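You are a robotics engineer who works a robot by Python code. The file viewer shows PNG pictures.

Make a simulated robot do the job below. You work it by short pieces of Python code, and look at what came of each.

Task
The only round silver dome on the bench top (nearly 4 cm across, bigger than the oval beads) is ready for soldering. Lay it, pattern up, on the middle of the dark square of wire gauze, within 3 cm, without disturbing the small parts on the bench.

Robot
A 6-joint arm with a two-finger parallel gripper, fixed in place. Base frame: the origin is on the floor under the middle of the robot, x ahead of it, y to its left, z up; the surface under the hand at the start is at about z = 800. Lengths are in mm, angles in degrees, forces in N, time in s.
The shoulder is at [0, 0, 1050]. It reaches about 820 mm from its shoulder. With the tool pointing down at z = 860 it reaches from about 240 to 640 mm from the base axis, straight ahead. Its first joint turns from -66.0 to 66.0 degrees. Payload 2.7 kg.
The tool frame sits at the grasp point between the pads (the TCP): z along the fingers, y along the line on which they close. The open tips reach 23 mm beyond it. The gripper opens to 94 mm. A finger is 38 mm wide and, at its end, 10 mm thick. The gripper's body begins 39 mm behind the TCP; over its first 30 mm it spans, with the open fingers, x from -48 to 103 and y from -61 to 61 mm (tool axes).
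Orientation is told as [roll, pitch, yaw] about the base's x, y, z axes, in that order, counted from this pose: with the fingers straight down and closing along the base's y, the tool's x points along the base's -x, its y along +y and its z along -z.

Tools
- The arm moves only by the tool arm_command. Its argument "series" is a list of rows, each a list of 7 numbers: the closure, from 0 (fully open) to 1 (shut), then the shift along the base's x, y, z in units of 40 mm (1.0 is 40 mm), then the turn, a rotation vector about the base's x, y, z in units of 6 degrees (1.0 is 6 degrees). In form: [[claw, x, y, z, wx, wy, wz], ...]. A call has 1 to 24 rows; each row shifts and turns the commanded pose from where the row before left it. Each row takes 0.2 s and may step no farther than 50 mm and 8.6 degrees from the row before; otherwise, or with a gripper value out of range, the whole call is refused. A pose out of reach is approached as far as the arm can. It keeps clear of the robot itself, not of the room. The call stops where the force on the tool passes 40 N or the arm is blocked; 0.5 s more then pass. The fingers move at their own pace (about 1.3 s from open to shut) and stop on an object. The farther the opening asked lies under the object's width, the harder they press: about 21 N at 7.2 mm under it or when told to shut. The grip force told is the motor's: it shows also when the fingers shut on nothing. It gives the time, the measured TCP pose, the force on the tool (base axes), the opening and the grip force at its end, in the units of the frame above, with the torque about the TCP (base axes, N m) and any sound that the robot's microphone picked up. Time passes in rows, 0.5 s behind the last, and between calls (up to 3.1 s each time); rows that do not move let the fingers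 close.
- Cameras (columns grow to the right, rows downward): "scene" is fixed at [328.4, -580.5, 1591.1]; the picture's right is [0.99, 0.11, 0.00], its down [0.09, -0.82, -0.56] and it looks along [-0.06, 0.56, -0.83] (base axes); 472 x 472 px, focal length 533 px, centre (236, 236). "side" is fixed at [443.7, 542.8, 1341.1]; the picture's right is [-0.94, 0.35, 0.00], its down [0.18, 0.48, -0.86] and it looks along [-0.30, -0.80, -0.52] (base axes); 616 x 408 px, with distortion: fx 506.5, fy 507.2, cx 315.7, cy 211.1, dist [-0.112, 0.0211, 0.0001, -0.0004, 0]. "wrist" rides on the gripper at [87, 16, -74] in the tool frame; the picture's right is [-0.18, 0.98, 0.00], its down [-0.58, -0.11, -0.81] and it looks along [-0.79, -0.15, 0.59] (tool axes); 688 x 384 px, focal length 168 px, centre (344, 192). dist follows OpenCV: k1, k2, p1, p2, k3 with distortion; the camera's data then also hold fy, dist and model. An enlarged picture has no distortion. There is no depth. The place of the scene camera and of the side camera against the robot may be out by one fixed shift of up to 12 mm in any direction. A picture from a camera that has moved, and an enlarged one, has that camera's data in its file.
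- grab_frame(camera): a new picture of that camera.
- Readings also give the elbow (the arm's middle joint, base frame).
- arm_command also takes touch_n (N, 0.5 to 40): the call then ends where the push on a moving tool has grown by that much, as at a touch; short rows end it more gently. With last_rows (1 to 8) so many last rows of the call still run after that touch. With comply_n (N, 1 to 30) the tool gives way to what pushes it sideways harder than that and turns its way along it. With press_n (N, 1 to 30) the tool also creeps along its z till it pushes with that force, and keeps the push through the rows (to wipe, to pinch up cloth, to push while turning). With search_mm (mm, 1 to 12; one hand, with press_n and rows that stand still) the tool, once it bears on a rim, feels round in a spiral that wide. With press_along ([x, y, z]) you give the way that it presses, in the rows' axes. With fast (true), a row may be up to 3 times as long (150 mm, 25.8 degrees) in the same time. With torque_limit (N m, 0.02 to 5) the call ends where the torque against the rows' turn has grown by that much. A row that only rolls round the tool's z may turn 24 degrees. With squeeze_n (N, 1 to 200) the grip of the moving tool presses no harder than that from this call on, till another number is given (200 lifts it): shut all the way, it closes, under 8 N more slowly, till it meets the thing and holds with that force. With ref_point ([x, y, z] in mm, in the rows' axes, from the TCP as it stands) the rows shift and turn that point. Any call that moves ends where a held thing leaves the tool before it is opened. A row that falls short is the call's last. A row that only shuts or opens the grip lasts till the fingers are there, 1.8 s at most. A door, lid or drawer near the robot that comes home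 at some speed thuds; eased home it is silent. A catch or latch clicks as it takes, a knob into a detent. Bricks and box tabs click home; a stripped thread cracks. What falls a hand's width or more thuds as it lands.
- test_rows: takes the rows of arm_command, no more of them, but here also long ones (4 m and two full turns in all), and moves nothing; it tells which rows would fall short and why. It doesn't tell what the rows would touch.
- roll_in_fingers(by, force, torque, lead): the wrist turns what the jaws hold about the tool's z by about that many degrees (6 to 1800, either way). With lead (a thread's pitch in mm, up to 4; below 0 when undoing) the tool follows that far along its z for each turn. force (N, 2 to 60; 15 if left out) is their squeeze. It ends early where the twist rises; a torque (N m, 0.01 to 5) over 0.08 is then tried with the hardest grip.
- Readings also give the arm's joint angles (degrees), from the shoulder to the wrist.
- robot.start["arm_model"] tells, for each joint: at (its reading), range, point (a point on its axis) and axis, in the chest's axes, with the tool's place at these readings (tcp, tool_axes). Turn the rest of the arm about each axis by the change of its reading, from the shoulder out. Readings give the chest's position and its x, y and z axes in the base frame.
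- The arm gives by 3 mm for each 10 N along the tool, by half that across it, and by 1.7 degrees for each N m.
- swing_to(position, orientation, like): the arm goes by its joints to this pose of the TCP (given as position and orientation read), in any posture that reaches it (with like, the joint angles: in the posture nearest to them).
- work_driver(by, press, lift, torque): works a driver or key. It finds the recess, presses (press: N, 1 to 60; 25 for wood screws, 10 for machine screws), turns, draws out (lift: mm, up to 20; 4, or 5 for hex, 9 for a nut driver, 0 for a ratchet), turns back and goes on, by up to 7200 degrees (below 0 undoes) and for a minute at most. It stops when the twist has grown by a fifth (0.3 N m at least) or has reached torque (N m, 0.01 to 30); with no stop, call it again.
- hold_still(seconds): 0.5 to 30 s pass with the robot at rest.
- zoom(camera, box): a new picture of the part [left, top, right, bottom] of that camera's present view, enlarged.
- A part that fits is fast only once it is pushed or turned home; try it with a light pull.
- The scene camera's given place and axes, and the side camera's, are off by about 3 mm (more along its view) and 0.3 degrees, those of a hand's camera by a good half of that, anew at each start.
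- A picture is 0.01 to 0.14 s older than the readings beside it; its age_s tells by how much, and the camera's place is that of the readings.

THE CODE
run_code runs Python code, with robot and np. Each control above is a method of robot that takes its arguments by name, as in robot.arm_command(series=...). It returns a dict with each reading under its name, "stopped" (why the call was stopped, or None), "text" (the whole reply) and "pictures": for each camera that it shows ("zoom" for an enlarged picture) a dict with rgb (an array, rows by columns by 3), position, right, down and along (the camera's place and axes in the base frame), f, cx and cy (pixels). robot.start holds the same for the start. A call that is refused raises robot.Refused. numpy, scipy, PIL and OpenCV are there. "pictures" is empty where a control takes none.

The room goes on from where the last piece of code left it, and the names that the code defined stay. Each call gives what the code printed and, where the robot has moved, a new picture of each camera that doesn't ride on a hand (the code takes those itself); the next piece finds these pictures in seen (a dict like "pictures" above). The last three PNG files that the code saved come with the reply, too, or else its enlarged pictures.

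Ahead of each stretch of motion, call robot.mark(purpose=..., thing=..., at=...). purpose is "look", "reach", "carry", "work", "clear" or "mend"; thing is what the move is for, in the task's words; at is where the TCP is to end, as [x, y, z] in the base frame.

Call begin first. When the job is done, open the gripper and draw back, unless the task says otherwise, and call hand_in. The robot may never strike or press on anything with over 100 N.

Request:
begin()

```text
The code runs in /workdir/runs/start0.
time: 0.0
position: [454.6, -147.5, 1072.5]
orientation: [0.0, 0.0, 0.0]
force: [0.1, -1.5, 0.0]
ft_torque: [-0.01, -0.02, -0.02]
width: 93.9
gripper_force: 0.1
joint angles: [12.1, 25.8, 0.0, 83.9, 0.0, 70.3, -12.1]
elbow: [159.3, -33.9, 1325.9]
chest position: [-1.2, -0.3, 1049.6]
chest axes: [[1.0, -0.0002, 0.0], [0.0002, 1.0, 0.0], [0.0, 0.0, 1.0]]
at 0 s; pictures: scene, side
```

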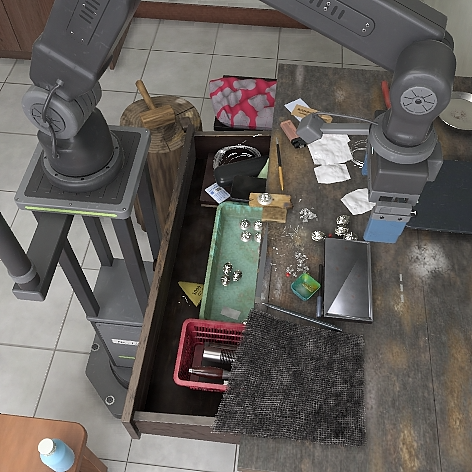

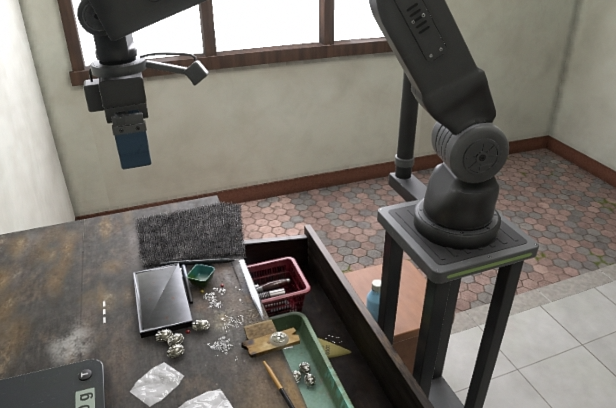

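```python
from PIL import Image
print(robot.start.keys())
print(robot.start['arm_model'])
def sv(r,name,key=None):
    p=r['pictures']; k=key or list(p)[0]
    Image.fromarray(np.asarray(p[k]['rgb']).astype('uint8')).save(name); return p[k]
z1=sv(robot.zoom(camera='scene',box=[220,150,380,310]),'a.png')
z2=sv(robot.zoom(camera='side',box=[130,270,340,408]),'b.png')
w0=sv(robot.grab_frame(camera='wrist'),'c.png')
for z in (z1,z2,w0): print({k:(v if k!='rgb' else v.shape) for k,v in z.items()})
```

```text
dict_keys(['stopped', 'text', 'time', 'position', 'orientation', 'force', 'ft_torque', 'width', 'gripper_force', 'joint angles', 'elbow', 'chest position', 'chest axes', 'pictures', 'arm_model'])
{'at': [12.12, 25.76, 0.0, 83.87, 0.02, 70.35, -12.15], 'range': [[-64.0, 64.0], [-84.0, 118.0], [0.0, 0.0], [2.0, 147.0], [-164.0, 164.0], [-115.0, 115.0], [-172.0, 172.0]], 'point': [[0.0, 0.0, -117.0], [0.0, 0.0, 0.0], [40.8, -8.8, 86.5], [160.8, -34.5, 275.9], [264.4, -56.8, 268.1], [454.6, -147.3, 195.0], [454.6, -147.3, 130.0]], 'axis': [[0.0, 0.0, -1.0], [0.21, 0.9777, 0.0], [0.0, 0.0, 0.0], [0.21, 0.9777, 0.0], [0.9209, -0.1978, -0.336], [0.2101, 0.9777, 0.0003], [0.0003, 0.0002, -1.0]], 'slides': [False, False, False, False, False, False, False], 'tcp': [454.6, -147.3, 23.0], 'tool_axes': [[-1.0, -0.0003, -0.0003], [-0.0003, 1.0, 0.0002], [0.0003, 0.0002, -1.0]]}
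{'position': array([ 328.4, -580.5, 1591.1]), 'right': array([0.9937, 0.1123, 0.    ]), 'down': array([ 0.0929, -0.8219, -0.5619]), 'along': array([-0.0631,  0.5584, -0.8272]), 'f': 1571.5, 'cx': 47.2, 'cy': 253.7, 'age_s': 0.078, 'rgb': (472, 472, 3)}
{'position': array([ 443.7,  542.8, 1341.1]), 'right': array([-0.9365,  0.3507,  0.    ]), 'down': array([ 0.1817,  0.485 , -0.8554]), 'along': array([-0.3   , -0.8011, -0.5179]), 'f': 1441.3, 'cx': 545.4, 'cy': -167.5, 'age_s': 0.086, 'rgb': (411, 616, 3)}
{'position': array([ 367.3, -131.3, 1146. ]), 'right': array([ 0.1844,  0.9828, -0.0014]), 'down': array([ 0.5805, -0.1077,  0.8072]), 'along': array([ 0.7931, -0.1496, -0.5904]), 'f': 167.6, 'cx': 344.0, 'cy': 192.0, 'age_s': 0.029, 'rgb': (384, 688, 3)}
at 0 s; pictures: a.png, b.png, c.png
```

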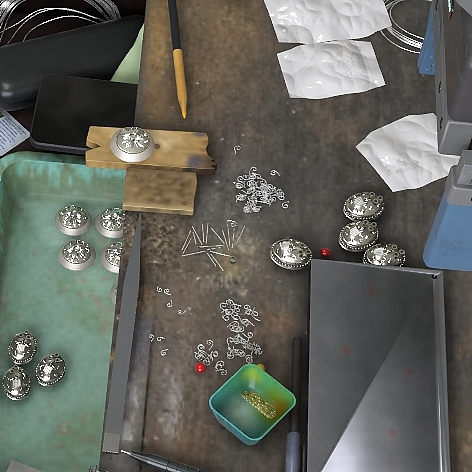

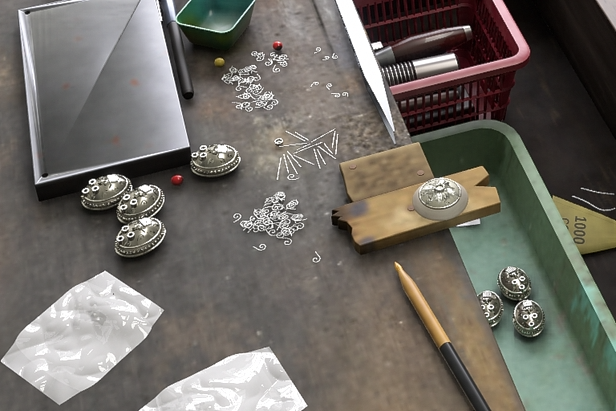

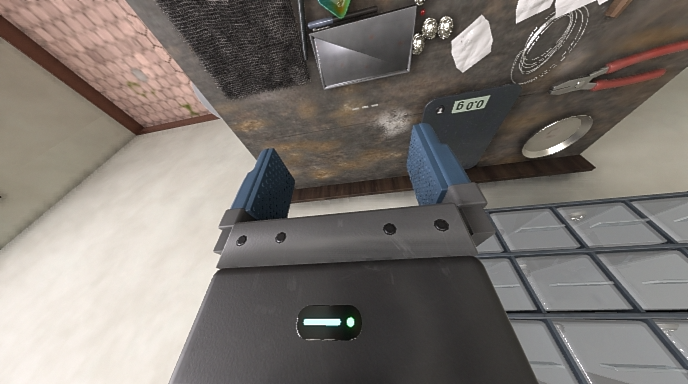

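```python
z1=sv(robot.zoom(camera='scene',box=[240,172,300,232]),'a.png')
z2=sv(robot.zoom(camera='side',box=[232,308,312,361]),'b.png')
z3=sv(robot.zoom(camera='scene',box=[200,280,390,470]),'c.png')
for z in (z1,z2,z3): print({k:(v if k!='rgb' else v.shape) for k,v in z.items()})
```

```text
{'position': array([ 328.4, -580.5, 1591.1]), 'right': array([0.9937, 0.1123, 0.    ]), 'down': array([ 0.0929, -0.8219, -0.5619]), 'along': array([-0.0631,  0.5584, -0.8272]), 'f': 4190.8, 'cx': -31.5, 'cy': 503.5, 'age_s': 0.078, 'rgb': (472, 472, 3)}
{'position': array([ 443.7,  542.8, 1341.1]), 'right': array([-0.9365,  0.3507,  0.    ]), 'down': array([ 0.1817,  0.485 , -0.8554]), 'along': array([-0.3   , -0.8011, -0.5179]), 'f': 3818.6, 'cx': 641.4, 'cy': -732.6, 'age_s': 0.086, 'rgb': (411, 616, 3)}
{'position': array([ 328.4, -580.5, 1591.1]), 'right': array([0.9937, 0.1123, 0.    ]), 'down': array([ 0.0929, -0.8219, -0.5619]), 'along': array([-0.0631,  0.5584, -0.8272]), 'f': 1323.4, 'cx': 89.4, 'cy': -109.3, 'age_s': 0.078, 'rgb': (472, 472, 3)}
at 0 s; pictures: a.png, b.png, c.png
```

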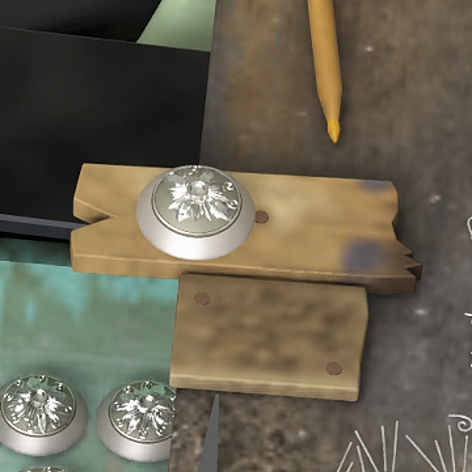

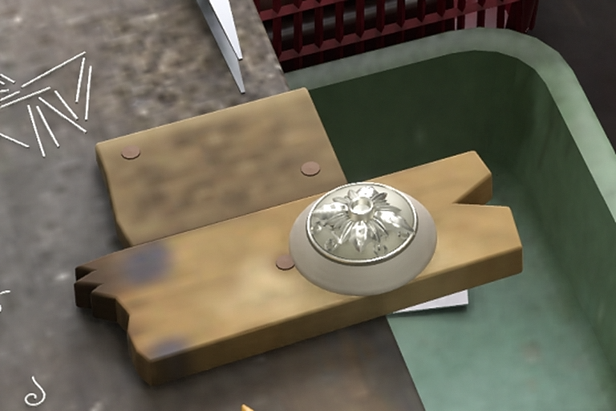

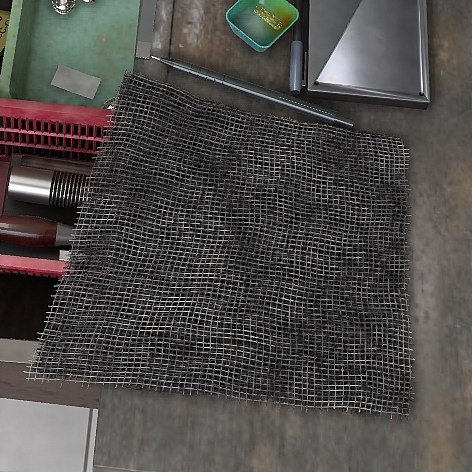

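```python
def ray(c,u,v):
    d=np.array(c['along'])+np.array(c['right'])*(u-c['cx'])/c['f']+np.array(c['down'])*(v-c['cy'])/c.get('fy',c['f'])
    return np.array(c['position'],float),d/np.linalg.norm(d)
def tri(*rs):
    A=np.zeros((3,3));b=np.zeros(3)
    for o,d in rs:
        M=np.eye(3)-np.outer(d,d);A+=M;b+=M@o
    p=np.linalg.solve(A,b)
    return p,[np.round((np.eye(3)-np.outer(d,d))@(p-o),1) for o,d in rs]
def onz(c,u,v,z):
    o,d=ray(c,u,v);return o+d*(z-o[2])/d[2]
def proj(c,p):
    q=np.array(p)-c['position'];w=q@c['along']
    return np.stack([c['cx']+c['f']*(q@c['right'])/w,c['cy']+c['f']*(q@c['down'])/w],-1)
np.set_printoptions(precision=1,suppress=True)
for n,a,b in [('nail',(261.5,216.5),(285,262)),('A',(202,298),(310.5,168.5)),('B',(334,369),(130.5,153)),('top',(198,186),(361,205)),('pencil',(334,142),(243,405)),('c1',(83,164),(511,208)),('c2',(71,256),(475,151)),('notch',(112,216),(453,203)),('base',(196,214),(363,241)),('ring',(197,201),(361.5,223))]:
    print(n,*tri(ray(z1,*a),ray(z2,*b)))
for uv in [(128,72),(408,140),(413,415),(26,378)]: print(onz(z3,*uv,802))
z4=sv(robot.zoom(camera='side',box=[120,185,270,285]),'c.png')
for z,n in((z1,'a.png'),(z2,'b.png')):
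    im=Image.fromarray(z['rgb'])
    bx=(116,140,276,280) if z is z1 else (273,160,453,320)
    im.crop(bx).resize(((bx[2]-bx[0])*5,(bx[3]-bx[1])*5),Image.BICUBIC).save(n)
```

```text
nail [326.9  35.9 810.5] [array([-1.5,  0.2,  0.2]), array([ 1.5, -0.2, -0.2])]
A [314.9  12.  808.3] [array([-1.4,  0.2,  0.2]), array([ 1.4, -0.2, -0.2])]
B [346.7  -4.8 808. ] [array([-1.6,  0.2,  0.1]), array([ 1.6, -0.2, -0.1])]
top [311.5  36.  819.8] [array([-1.4,  0.2,  0.2]), array([ 1.4, -0.2, -0.2])]
pencil [342.7  63.4 806.8] [array([-1.4,  0.2,  0.1]), array([ 1.4, -0.2, -0.1])]
c1 [284.   42.8 815.8] [array([-1.2,  0.2,  0.2]), array([ 1.2, -0.2, -0.2])]
c2 [283.7  19.9 809.5] [array([-1.1,  0.2,  0.2]), array([ 1.1, -0.2, -0.2])]
notch [292.2  32.3 810.2] [array([-1.1,  0.2,  0.2]), array([ 1.1, -0.2, -0.2])]
base [311.5  35.4 809.9] [array([-1.5,  0.2,  0.2]), array([ 1.5, -0.2, -0.2])]
ring [311.5  35.5 814.8] [array([-1.4,  0.2,  0.2]), array([ 1.4, -0.2, -0.2])]
[ 309.7 -188.6  802. ]
[ 492.2 -216.3  802. ]
[ 491.3 -384.9  802. ]
[ 270.  -389.4  802. ]
at 0 s; pictures: c.png, a.png, b.png
```

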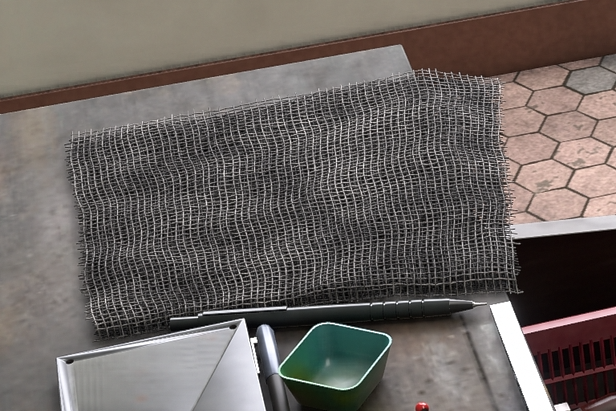

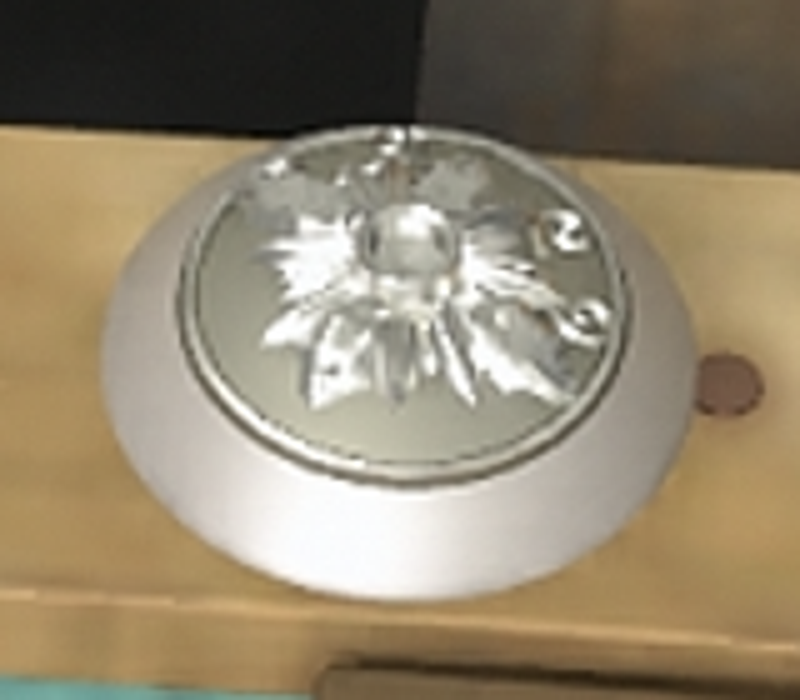

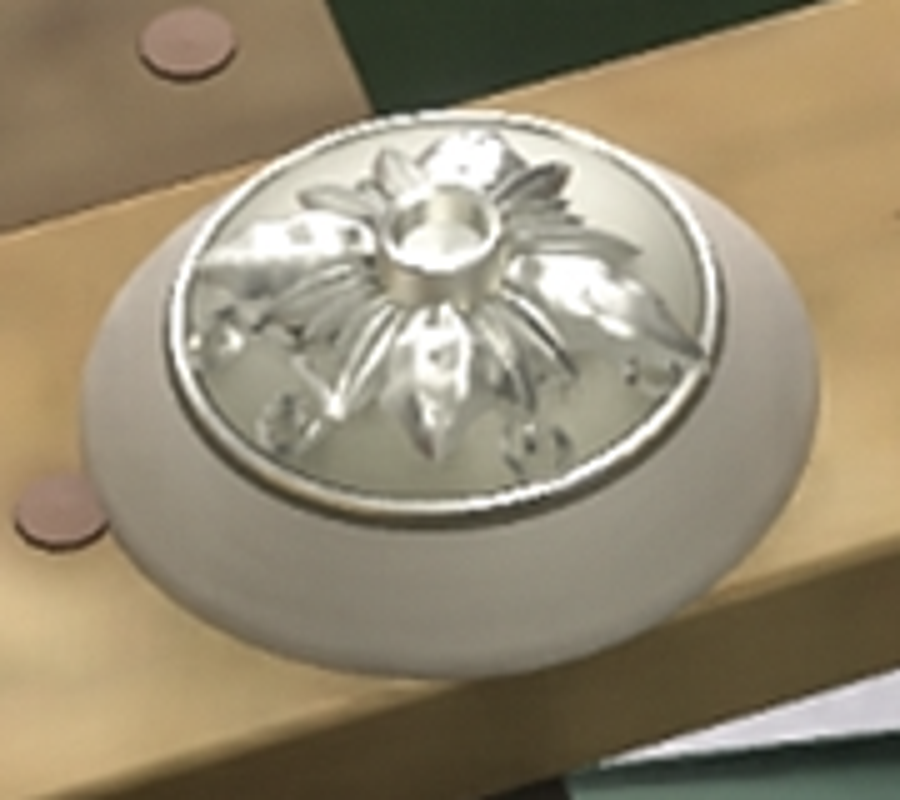

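```python
a=sv(robot.zoom(camera='scene',box=[272,50,472,250]),'a.png')
b=sv(robot.zoom(camera='wrist',box=[380,0,688,190]),'b.png')
c=sv(robot.zoom(camera='side',box=[0,200,312,408]),'c.png')
```

```text
at 0 s; pictures: a.png, b.png, c.png
```

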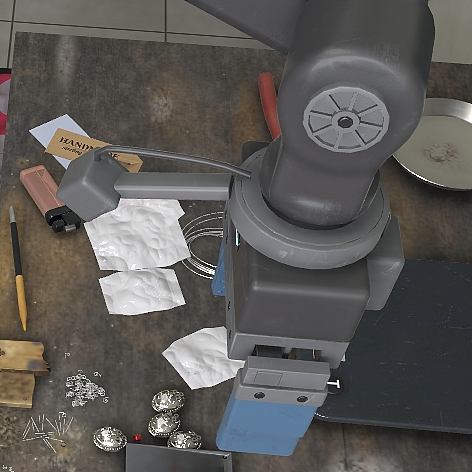

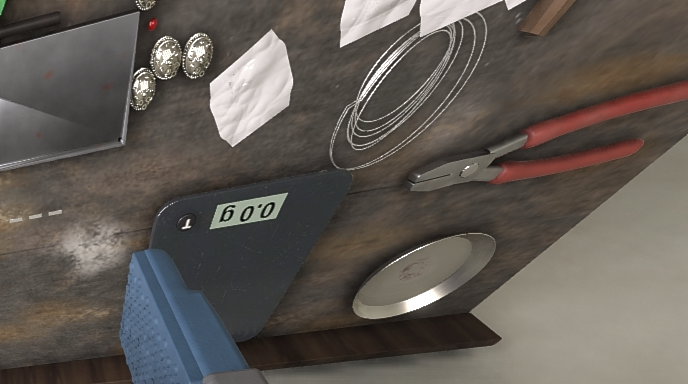

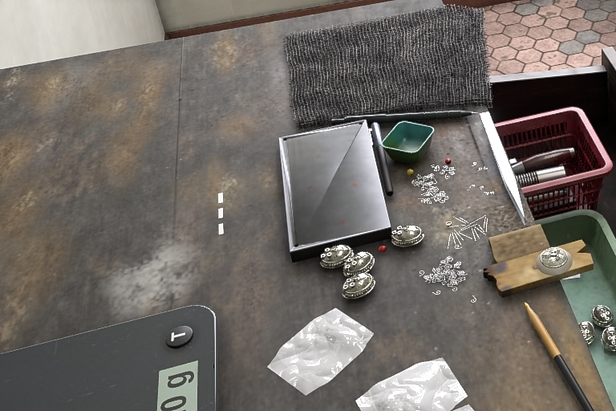

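```python
f1=sv(robot.zoom(camera='scene',box=[345,165,425,245]),'a.png')
f2=sv(robot.zoom(camera='side',box=[82,110,184,178]),'b.png')
f3=sv(robot.zoom(camera='wrist',box=[210,100,500,262]),'c.png')
for uv in [(83,164),(73,218),(112,216),(72,230),(71,256),(421,278),(392,181),(181,276),(366,287),(358,385),(171,370)]: print('sc',uv,onz(z1,*uv,810))
for uv in [(511,208),(521,246),(453,203),(491,179),(475,151),(76,268),(146,363),(96,144),(306,88)]: print('sd',uv,onz(z2,*uv,810))
```

```text
sc (83, 164) [285.   47.1 810. ]
sc (73, 218) [284.2  30.6 810. ]
sc (112, 216) [293.3  32.2 810. ]
sc (72, 230) [284.3  27.  810. ]
sc (71, 256) [284.8  19.3 810. ]
sc (421, 278) [366.8  22.  810. ]
sc (392, 181) [358.5  50.2 810. ]
sc (181, 276) [311.   16.3 810. ]
sc (366, 287) [354.2  17.9 810. ]
sc (358, 385) [354.  -10.5 810. ]
sc (171, 370) [311.  -11.1 810. ]
sd (511, 208) [281.   37.2 810. ]
sd (521, 246) [282.4  47.2 810. ]
sd (453, 203) [290.9  32.1 810. ]
sd (491, 179) [282.1  28.6 810. ]
sd (475, 151) [282.6  20.4 810. ]
sd (76, 268) [362.3  23.2 810. ]
sd (146, 363) [355.8  50.6 810. ]
sd (96, 144) [351.1  -7.3 810. ]
sd (306, 88) [308.5  -7.9 810. ]
at 0 s; pictures: a.png, b.png, c.png
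```

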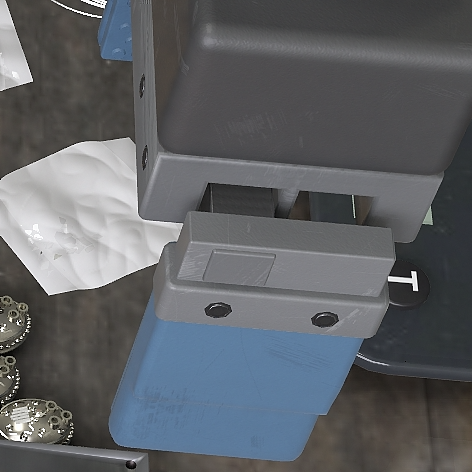

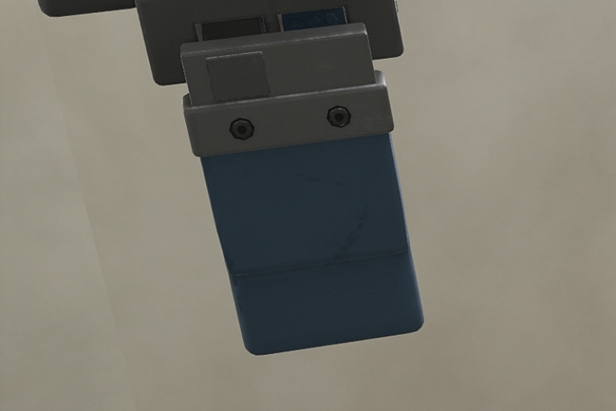

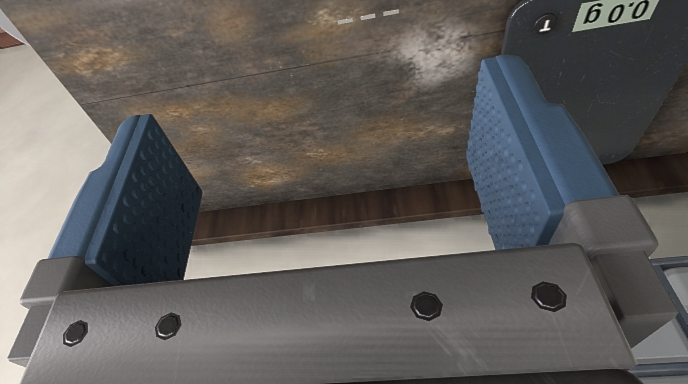

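```python
import cv2
T=np.array([454.6,-147.5,1072.5])
def ov(c,polys,name,s=2):
    im=cv2.resize(np.ascontiguousarray(c['rgb']),None,fx=s,fy=s,interpolation=cv2.INTER_CUBIC)
    for P in polys:
        cv2.polylines(im,[np.round(proj(c,P)*s*16).astype(np.int32)],True,(255,0,0),1,cv2.LINE_AA,4)
    Image.fromarray(im).save(name)
polys=[T+np.array([[-19,s*47,-23],[19,s*47,-23],[19,s*57,-23],[-19,s*57,-23]]) for s in(1,-1)]
ov(f1,polys,'a.png');ov(f2,polys,'b.png');ov(f3,polys,'c.png')
# red bead, T button, phone corner
print('red',tri(ray(a,138,437),ray(c,382,249)),tri(ray(a,138,437),ray(b,152,24)),tri(ray(c,382,249),ray(b,152,24)))
print('T',tri(ray(c,179,334),ray(f1,402,282)),tri(ray(c,179,334),ray(b,188,223)))
```

```text
red (array([433.7, -29.4, 805.6]), [array([-2.1,  0.2, -0.2]), array([ 2.1, -0.2,  0.2])]) (array([431.4, -30.9, 806.2]), [array([-4.3, -0.4, -0.9]), array([4.3, 0.4, 0.9])]) (array([429.6, -31. , 803.3]), [array([-2. ,  0.3, -0.3]), array([ 2. , -0.3,  0.3])])
T (array([577. ,  22.4, 824.1]), [array([ 2.7, -0.1,  0.8]), array([-2.7,  0.1, -0.8])]) (array([572.5,  22.9, 822.3]), [array([-1.9,  0.5, -0.9]), array([ 1.9, -0.5,  0.9])])
at 0 s; pictures: a.png, b.png, c.png
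```

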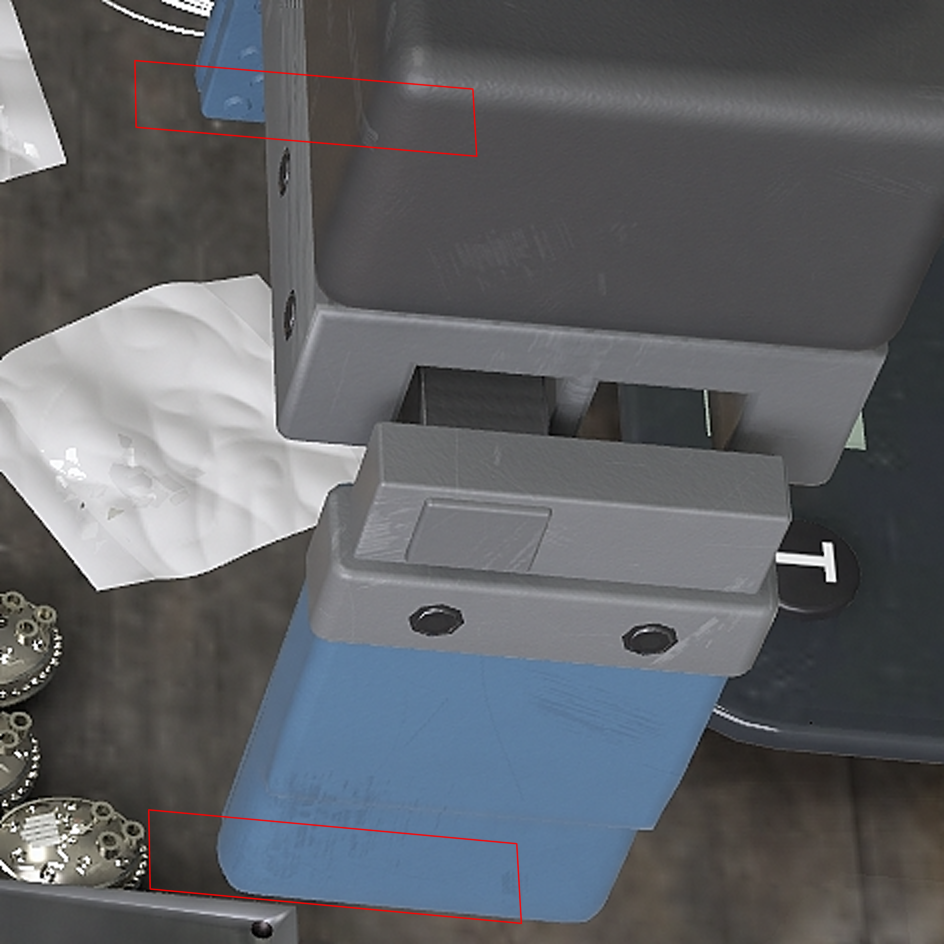

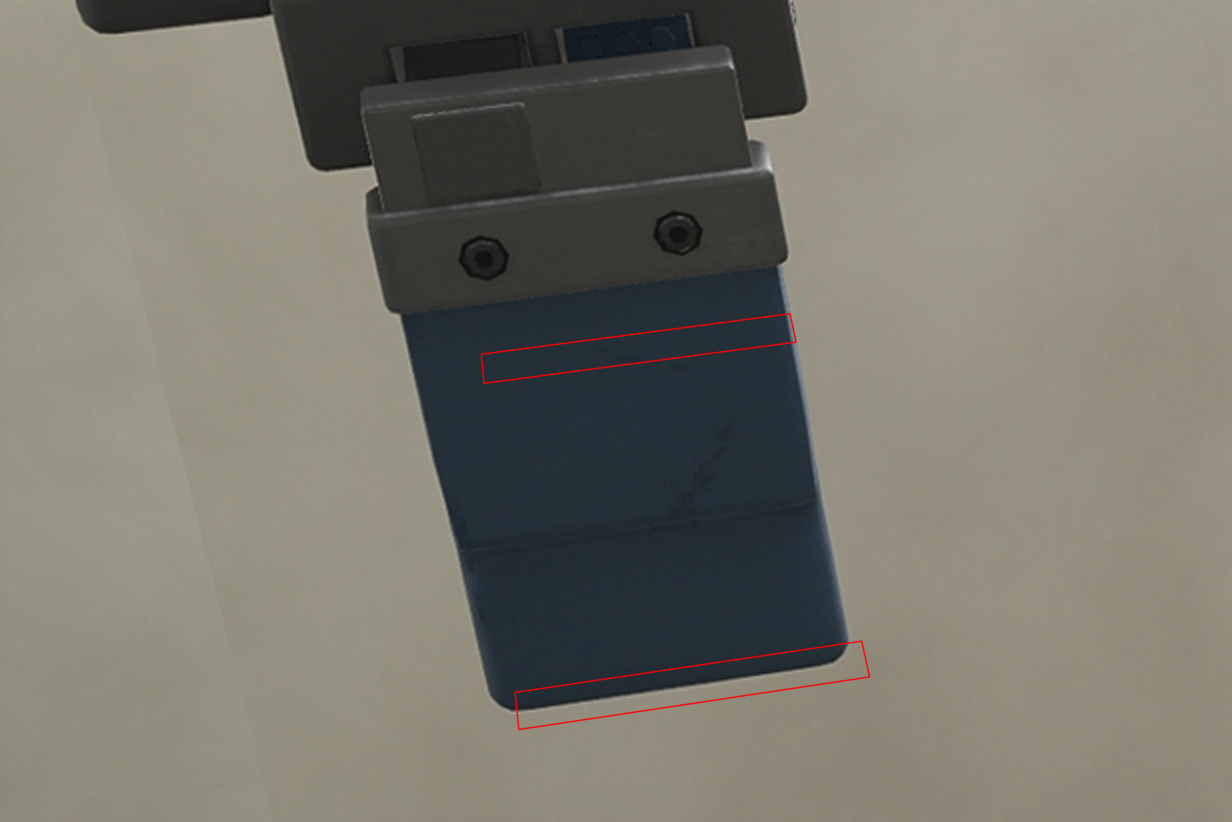

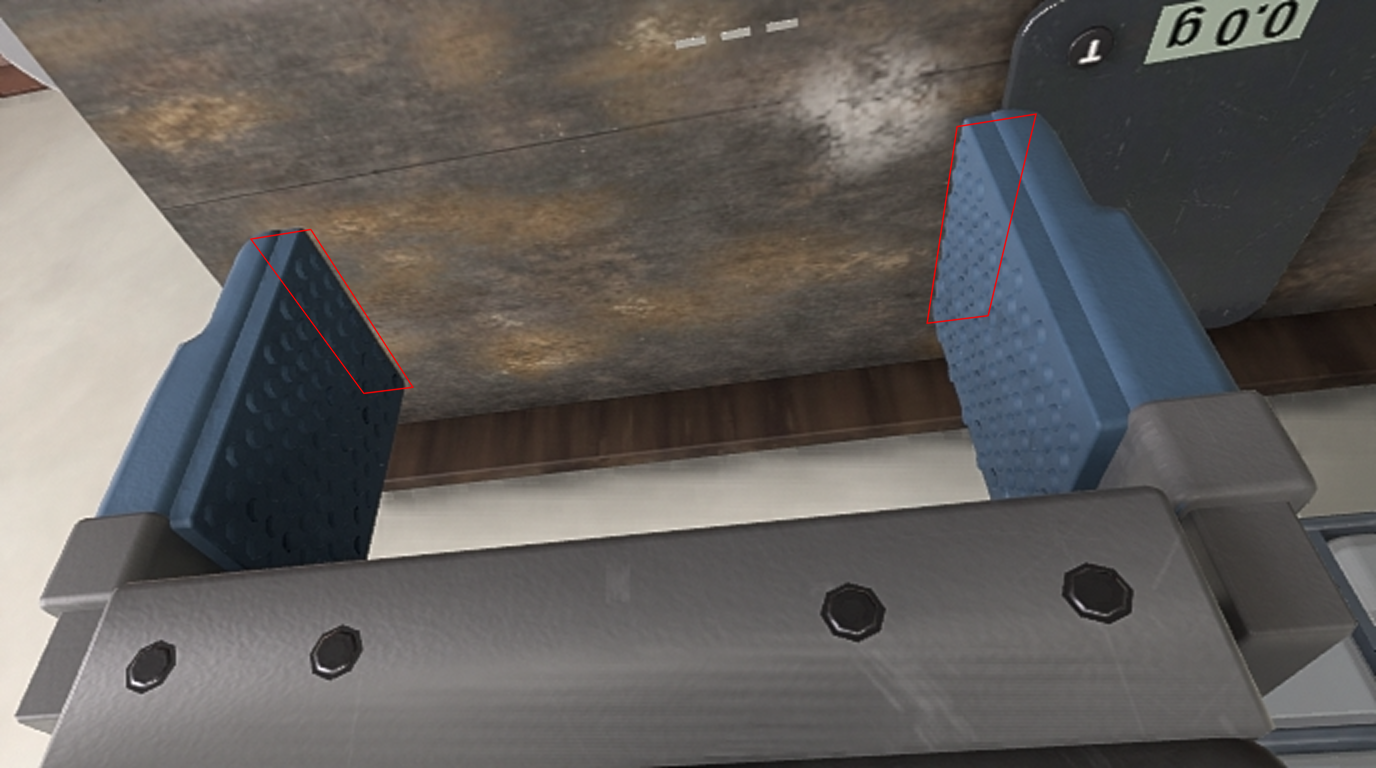

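```python
from scipy.spatial.transform import Rotation as Rot
def ease(n):
    t=np.linspace(0,1,n+1); return t*t*(3-2*t)
def rows_to(dp,dyaw,c0,c1,n):
    s=ease(n);ds=np.diff(s)
    return [[float(c1),*(np.array(dp)*d/40).tolist(),0,0,float(dyaw*d/6)] for d in ds]
cmd=np.array([454.6,-147.5,1072.5]);goal=np.array([306.5,35,872.])
R=rows_to(goal-cmd,35,0,0.52,12)
print(robot.test_rows(series=R)['text'])
robot.mark(purpose='reach',thing='round silver dome',at=[306.5,35,833])
r=robot.arm_command(series=R);print(r['text']);cmd=goal
w1=sv(robot.zoom(camera='wrist',box=[270,70,430,190]),'a.png')
s1=sv(robot.zoom(camera='scene',box=[225,145,305,225]),'b.png')
d1=sv(robot.zoom(camera='side',box=[210,275,338,360]),'c.png')
```

```text
every row is in reach
time: 3.0
position: [306.3, 35.0, 872.0]
orientation: [-0.2, -0.1, 35.0]
force: [1.1, 0.1, 0.1]
ft_torque: [-0.01, -0.01, 0.01]
width: 45.6
gripper_force: 0.0
joint angles: [-15.7, 24.3, 0.0, 133.6, -0.4, 21.9, -18.9]
elbow: [153.8, 42.7, 1329.9]
joints allow a turn about the tool's z of: [190.0, -150.0]
chest position: [-1.2, -0.3, 1049.6]
chest axes: [[1.0, 0.0, 0.0], [0.0, 1.0, 0.0], [0.0, 0.0, 1.0]]
at 3 s; pictures: scene, side, a.png, b.png, c.png
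```

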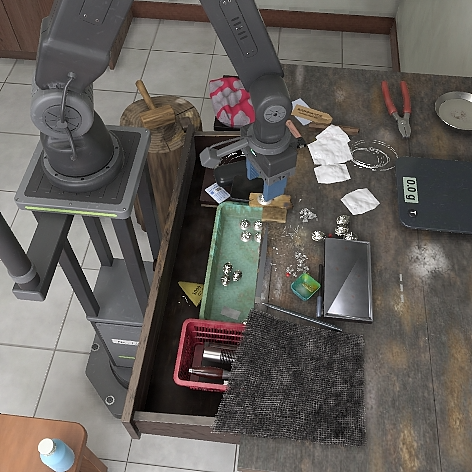

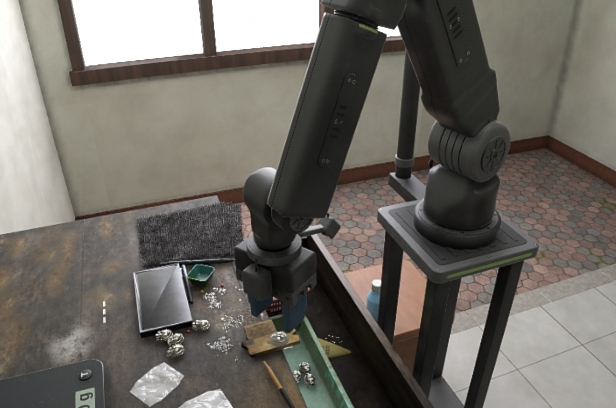

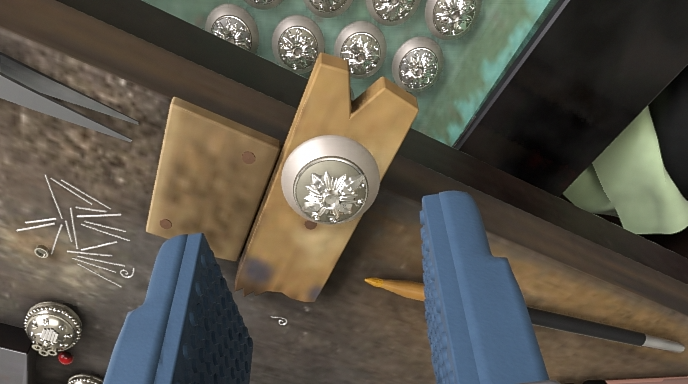

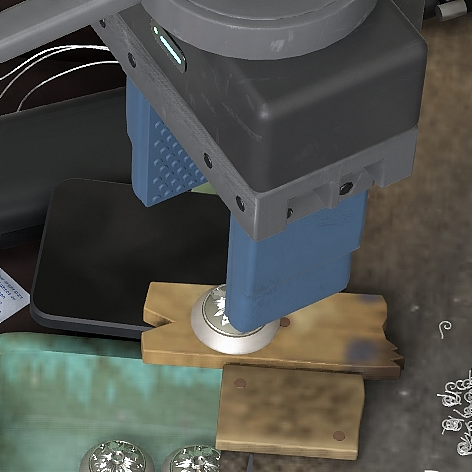

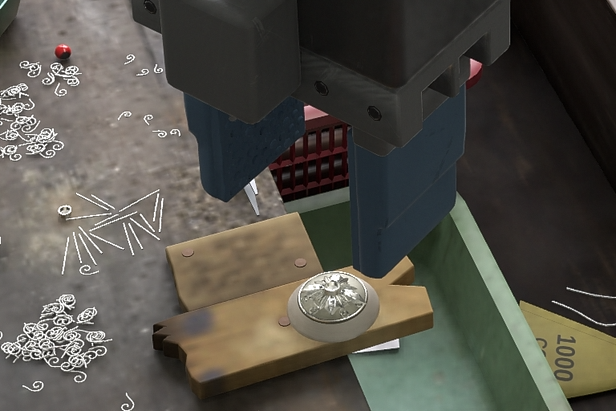

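```python
print(w1['position'])
for n,w,s,d in [('nail',(310.5,224.5),(261.5,216.5),(285,262)),('A',(248,157),(202,298),(310.5,168.5)),('B',(166,224),(334,369),(130.5,153)),('pencil',(364,280),(334,142),(243,405)),('base',(330,177),(196,214),(363,241)),('ring',(331,189),(197,201),(361.5,223))]:
    print(n,'w+sc',tri(ray(w1,*w),ray(z1,*s)),'w+sd',tri(ray(w1,*w),ray(z2,*d)),onz(w1,*w,810))
def tips(r):
    Rm=Rot.from_euler('xyz',r['orientation'],degrees=True).as_matrix();h=r['width']/2
    return [np.array(r['position'])+np.array([[-19,s*h,-23],[19,s*h,-23],[19,s*(h+10),-23],[-19,s*(h+10),-23]])@Rm.T for s in(1,-1)]
def circ(p,rad):
    t=np.linspace(0,2*np.pi,60);return np.array(p)+rad*np.c_[np.cos(t),np.sin(t),0*t]
P=tips(r)+[circ([306.3,35,810],14)]
ov(w1,P,'a.png');ov(s1,P,'b.png');ov(d1,P,'c.png')
```

```text
[225.7  -0.7 946.1]
nail w+sc (array([327.5,  40.6, 801.7]), [array([0.9, 1.2, 1. ]), array([-0.9, -1.2, -1. ])]) w+sd (array([323.4,  36.2, 808.6]), [array([ 1.7, -1.2,  0.8]), array([-1.7,  1.2, -0.8])]) [320.2  36.8 810. ]
A w+sc (array([314.8,  15.3, 800.8]), [array([1.4, 1.4, 1. ]), array([-1.4, -1.4, -1. ])]) w+sd (array([311.5,  12.1, 806.3]), [array([ 1.6, -1.2,  0.8]), array([-1.6,  1.2, -0.8])]) [307.2  12.9 810. ]
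B w+sc (array([347.3,  -2. , 801.2]), [array([1.1, 1.2, 0.9]), array([-1.1, -1.2, -0.9])]) w+sd (array([343.6,  -4.4, 806. ]), [array([ 1.2, -1.2,  1.1]), array([-1.2,  1.2, -1.1])]) [338.2  -3.  810. ]
pencil w+sc (array([343.8,  68.8, 797.9]), [array([0.5, 1. , 0.8]), array([-0.5, -1. , -0.8])]) w+sd (array([339.4,  63.5, 804.8]), [array([ 1.6, -1.1,  0.7]), array([-1.6,  1.1, -0.7])]) [333.1  61.9 810. ]
base w+sc (array([311.3,  40.2, 800. ]), [array([1.5, 1.7, 1.3]), array([-1.5, -1.7, -1.3])]) w+sd (array([307.4,  35.1, 807.4]), [array([ 2. , -1.4,  0.8]), array([-2. ,  1.4, -0.8])]) [303.4  35.6 810. ]
ring w+sc (array([311.6,  40.6, 805. ]), [array([1.2, 1.5, 1.1]), array([-1.2, -1.5, -1.1])]) w+sd (array([307.7,  35.5, 812.5]), [array([ 2. , -1.4,  0.8]), array([-2. ,  1.4, -0.8])]) [306.7  37.4 810. ]
at 3 s; pictures: a.png, b.png, c.png
```

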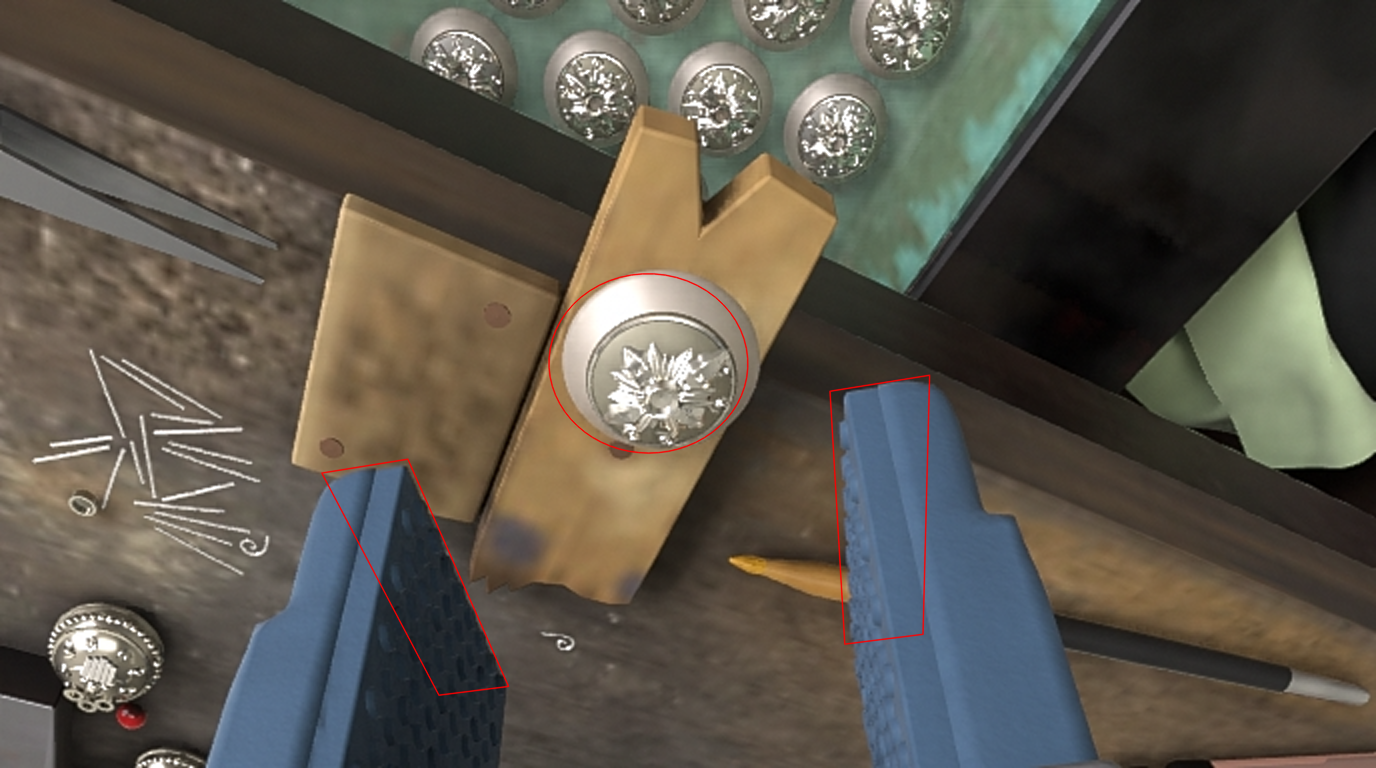

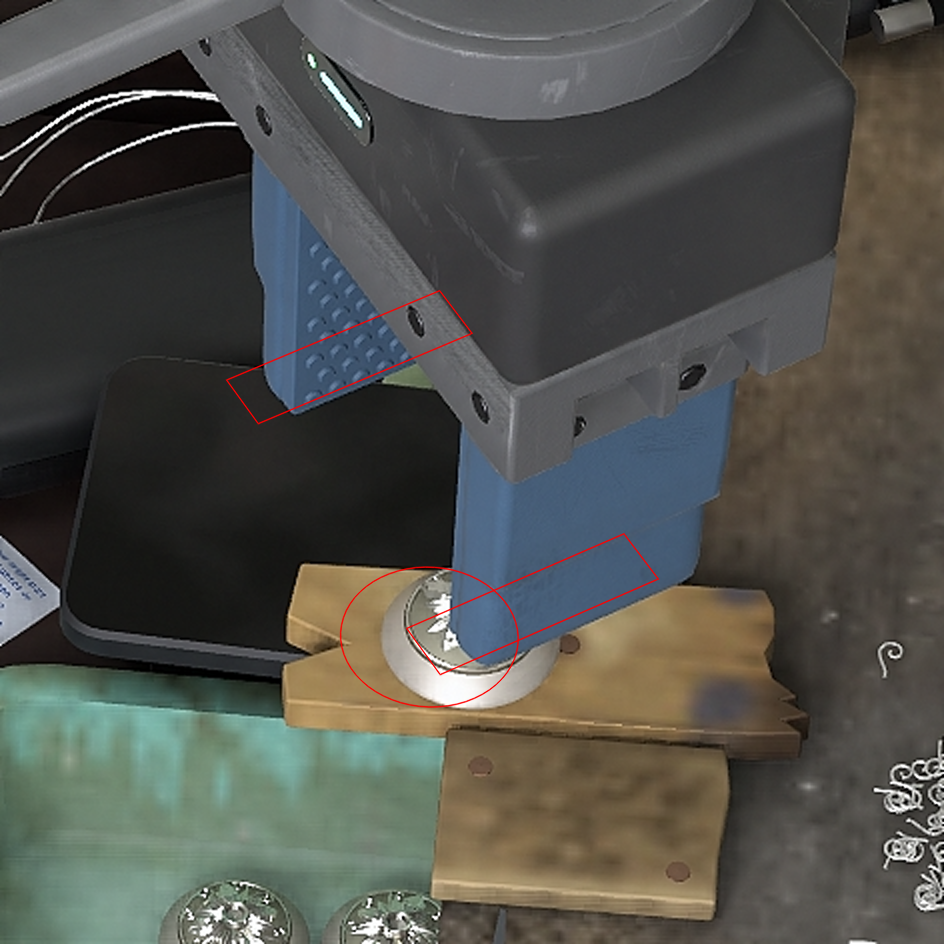

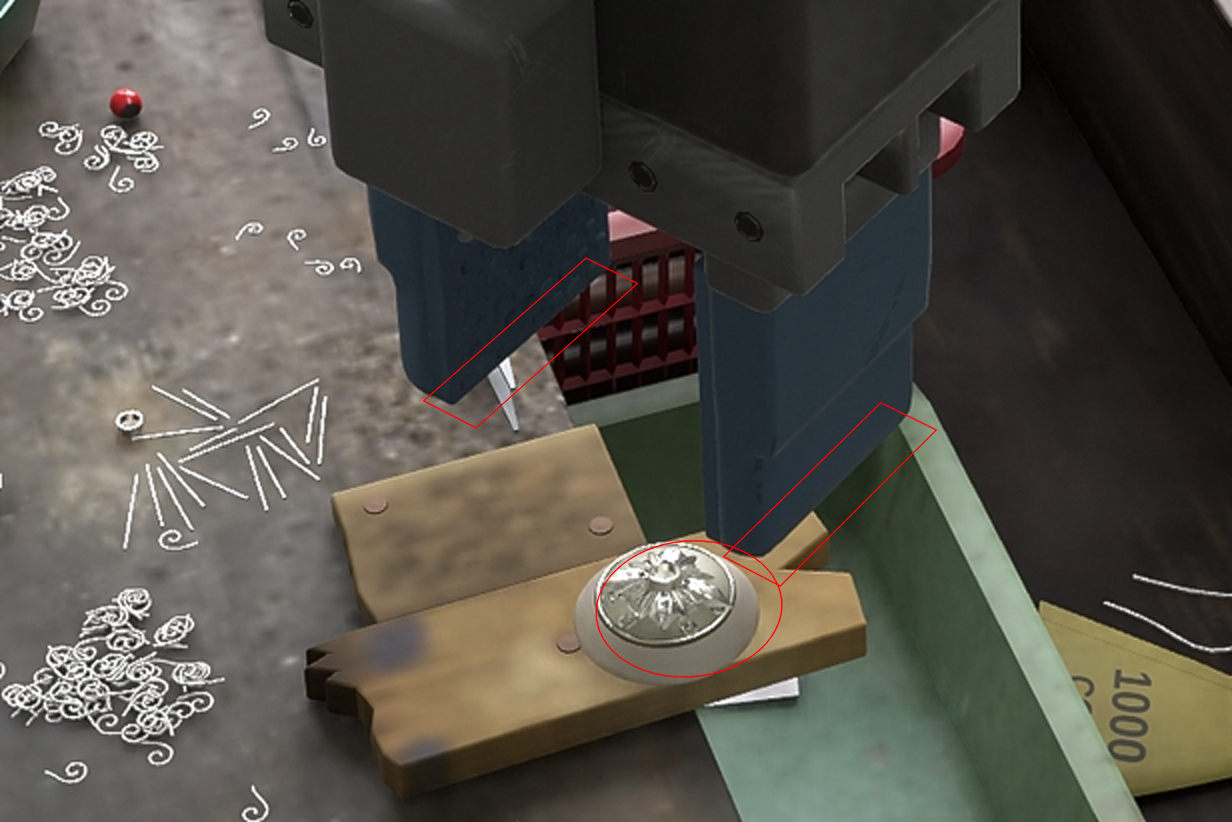

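```python
ps=proj(s1,onz(z1,196,214,810));pd=proj(d1,onz(z2,363,241,810));print(ps*2,pd*2)
rs=ray(s1,*(ps-np.array([38,-6])/2));rd=ray(d1,*(pd-np.array([-22,-20])/2));rw=ray(w1,330-2,178)
print(tri(rs,rd));print(tri(rs,rd,rw))
w2=sv(robot.zoom(camera='wrist',box=[310,100,390,145]),'a.png')
```

```text
[471.1 639.6] [666.7 615.8]
(array([307. ,  36.5, 805.7]), [array([-0.,  0.,  0.]), array([ 0., -0., -0.])])
(array([306.8,  36.4, 805.5]), [array([-0.2, -0.1, -0.1]), array([-0.1,  0.1, -0.1]), array([0.2, 0.1, 0.2])])
at 3 s; pictures: a.png
```

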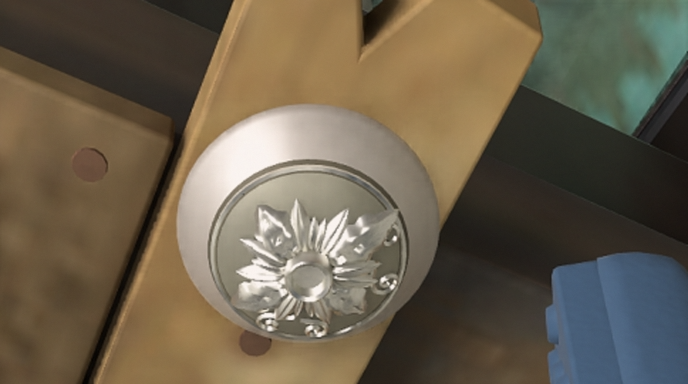

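```python
robot.mark(purpose='reach',thing='round silver dome',at=[306.8,36.4,828.7])
steps=[5,5,5,5,5,5,4,3,2,1.2]+[0.8]*9
R=[]
for i,s in enumerate(steps):
    R.append([0.52,(0.4/4/40 if i<4 else 0),(1.4/4/40 if i<4 else 0),-s/40,0,0,0])
r=robot.arm_command(series=R,touch_n=2.5);print(r['text'])
w3=sv(robot.zoom(camera='wrist',box=[280,110,420,200]),'a.png')
s3=sv(robot.zoom(camera='scene',box=[235,165,305,235]),'b.png')
d3=sv(robot.zoom(camera='side',box=[230,300,326,364]),'c.png')
```

```text
time: 6.4
position: [306.9, 37.3, 829.6]
orientation: [-0.2, -0.1, 35.0]
force: [-0.3, 0.8, -0.7]
ft_torque: [-0.03, -0.03, 0.02]
width: 45.6
gripper_force: 0.0
joint angles: [-15.8, 32.5, 0.0, 132.9, -0.5, 14.4, -18.6]
elbow: [188.8, 55.1, 1307.3]
joints allow a turn about the tool's z of: [190.0, -150.0]
chest position: [-1.2, -0.3, 1049.6]
chest axes: [[1.0, 0.0, 0.0], [0.0, 1.0, 0.0], [0.0, 0.0, 1.0]]
stopped in row 14: the force on the tool changed by as much as was asked; the commanded pose now lies on the row's line, as far along as the tool got
at 6 s; pictures: scene, side, a.png, b.png, c.png
```

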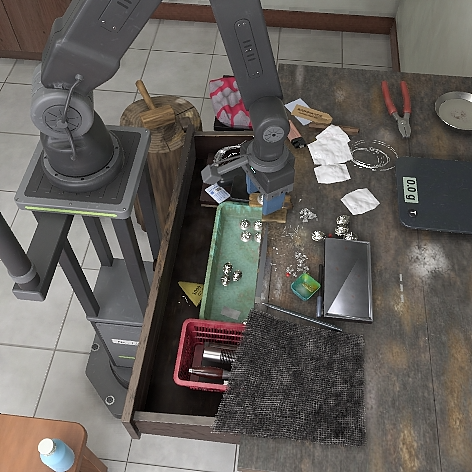

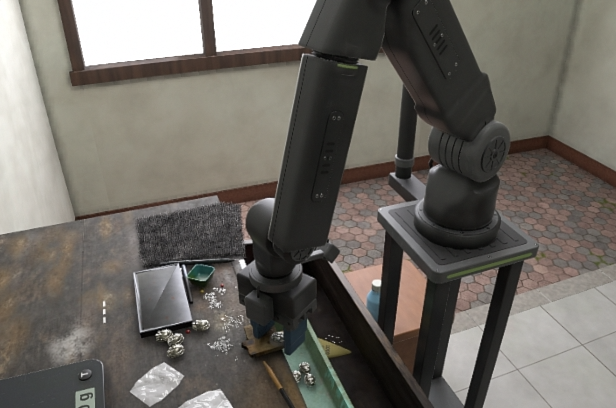

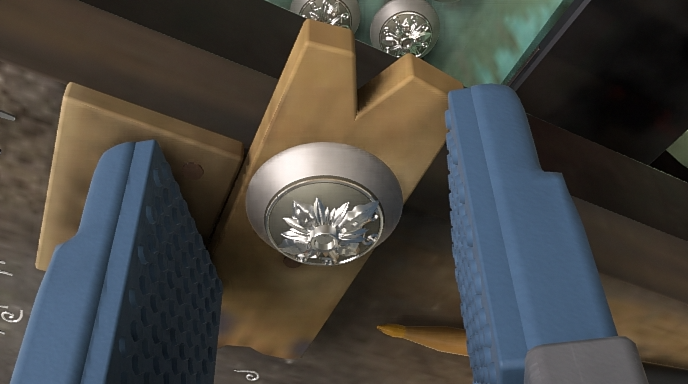

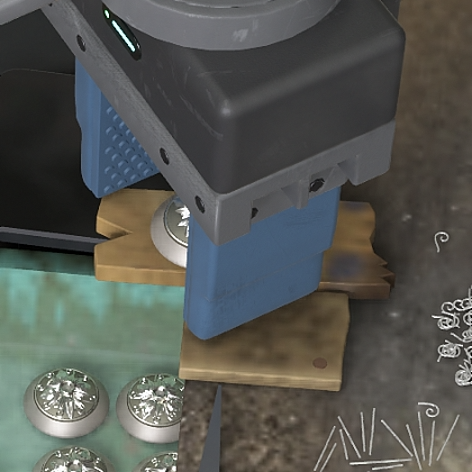

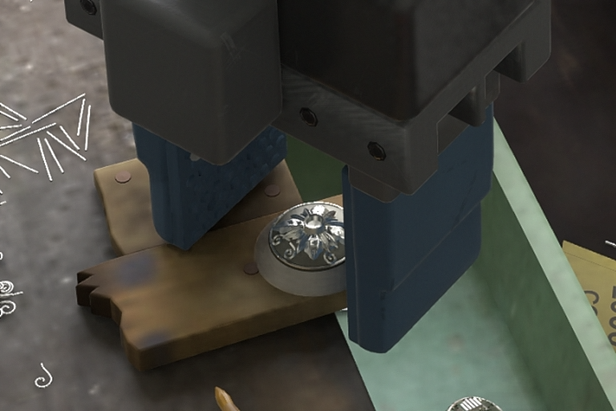

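```python
print('notch',tri(ray(w2,363,58),ray(w3,356,121)))
print('A',tri(ray(w2,90,164),ray(w3,195,171)))
print('corner',tri(ray(w1,385,88),ray(w3,415,80)))
print('top',tri(ray(w2,308,280),ray(w3,324,243)))
P=tips(r)+[circ([306.8,36.4,806],14)]
ov(w3,P,'a.png');ov(d3,P,'c.png')
```

```text
notch (array([285.2,  32.3, 812.9]), [array([ 0.3, -0.5, -0. ]), array([-0.3,  0.5,  0. ])])
A (array([307.3,  13. , 810. ]), [array([ 0. , -0.2, -0. ]), array([-0. ,  0.2,  0. ])])
corner (array([275.4,  36.6, 813. ]), [array([ 0.2, -0.3, -0. ]), array([-0.2,  0.3,  0. ])])
top (array([304.1,  35.5, 820.3]), [array([ 0.2, -0.4, -0. ]), array([-0.2,  0.4,  0. ])])
at 6 s; pictures: a.png, c.png
```

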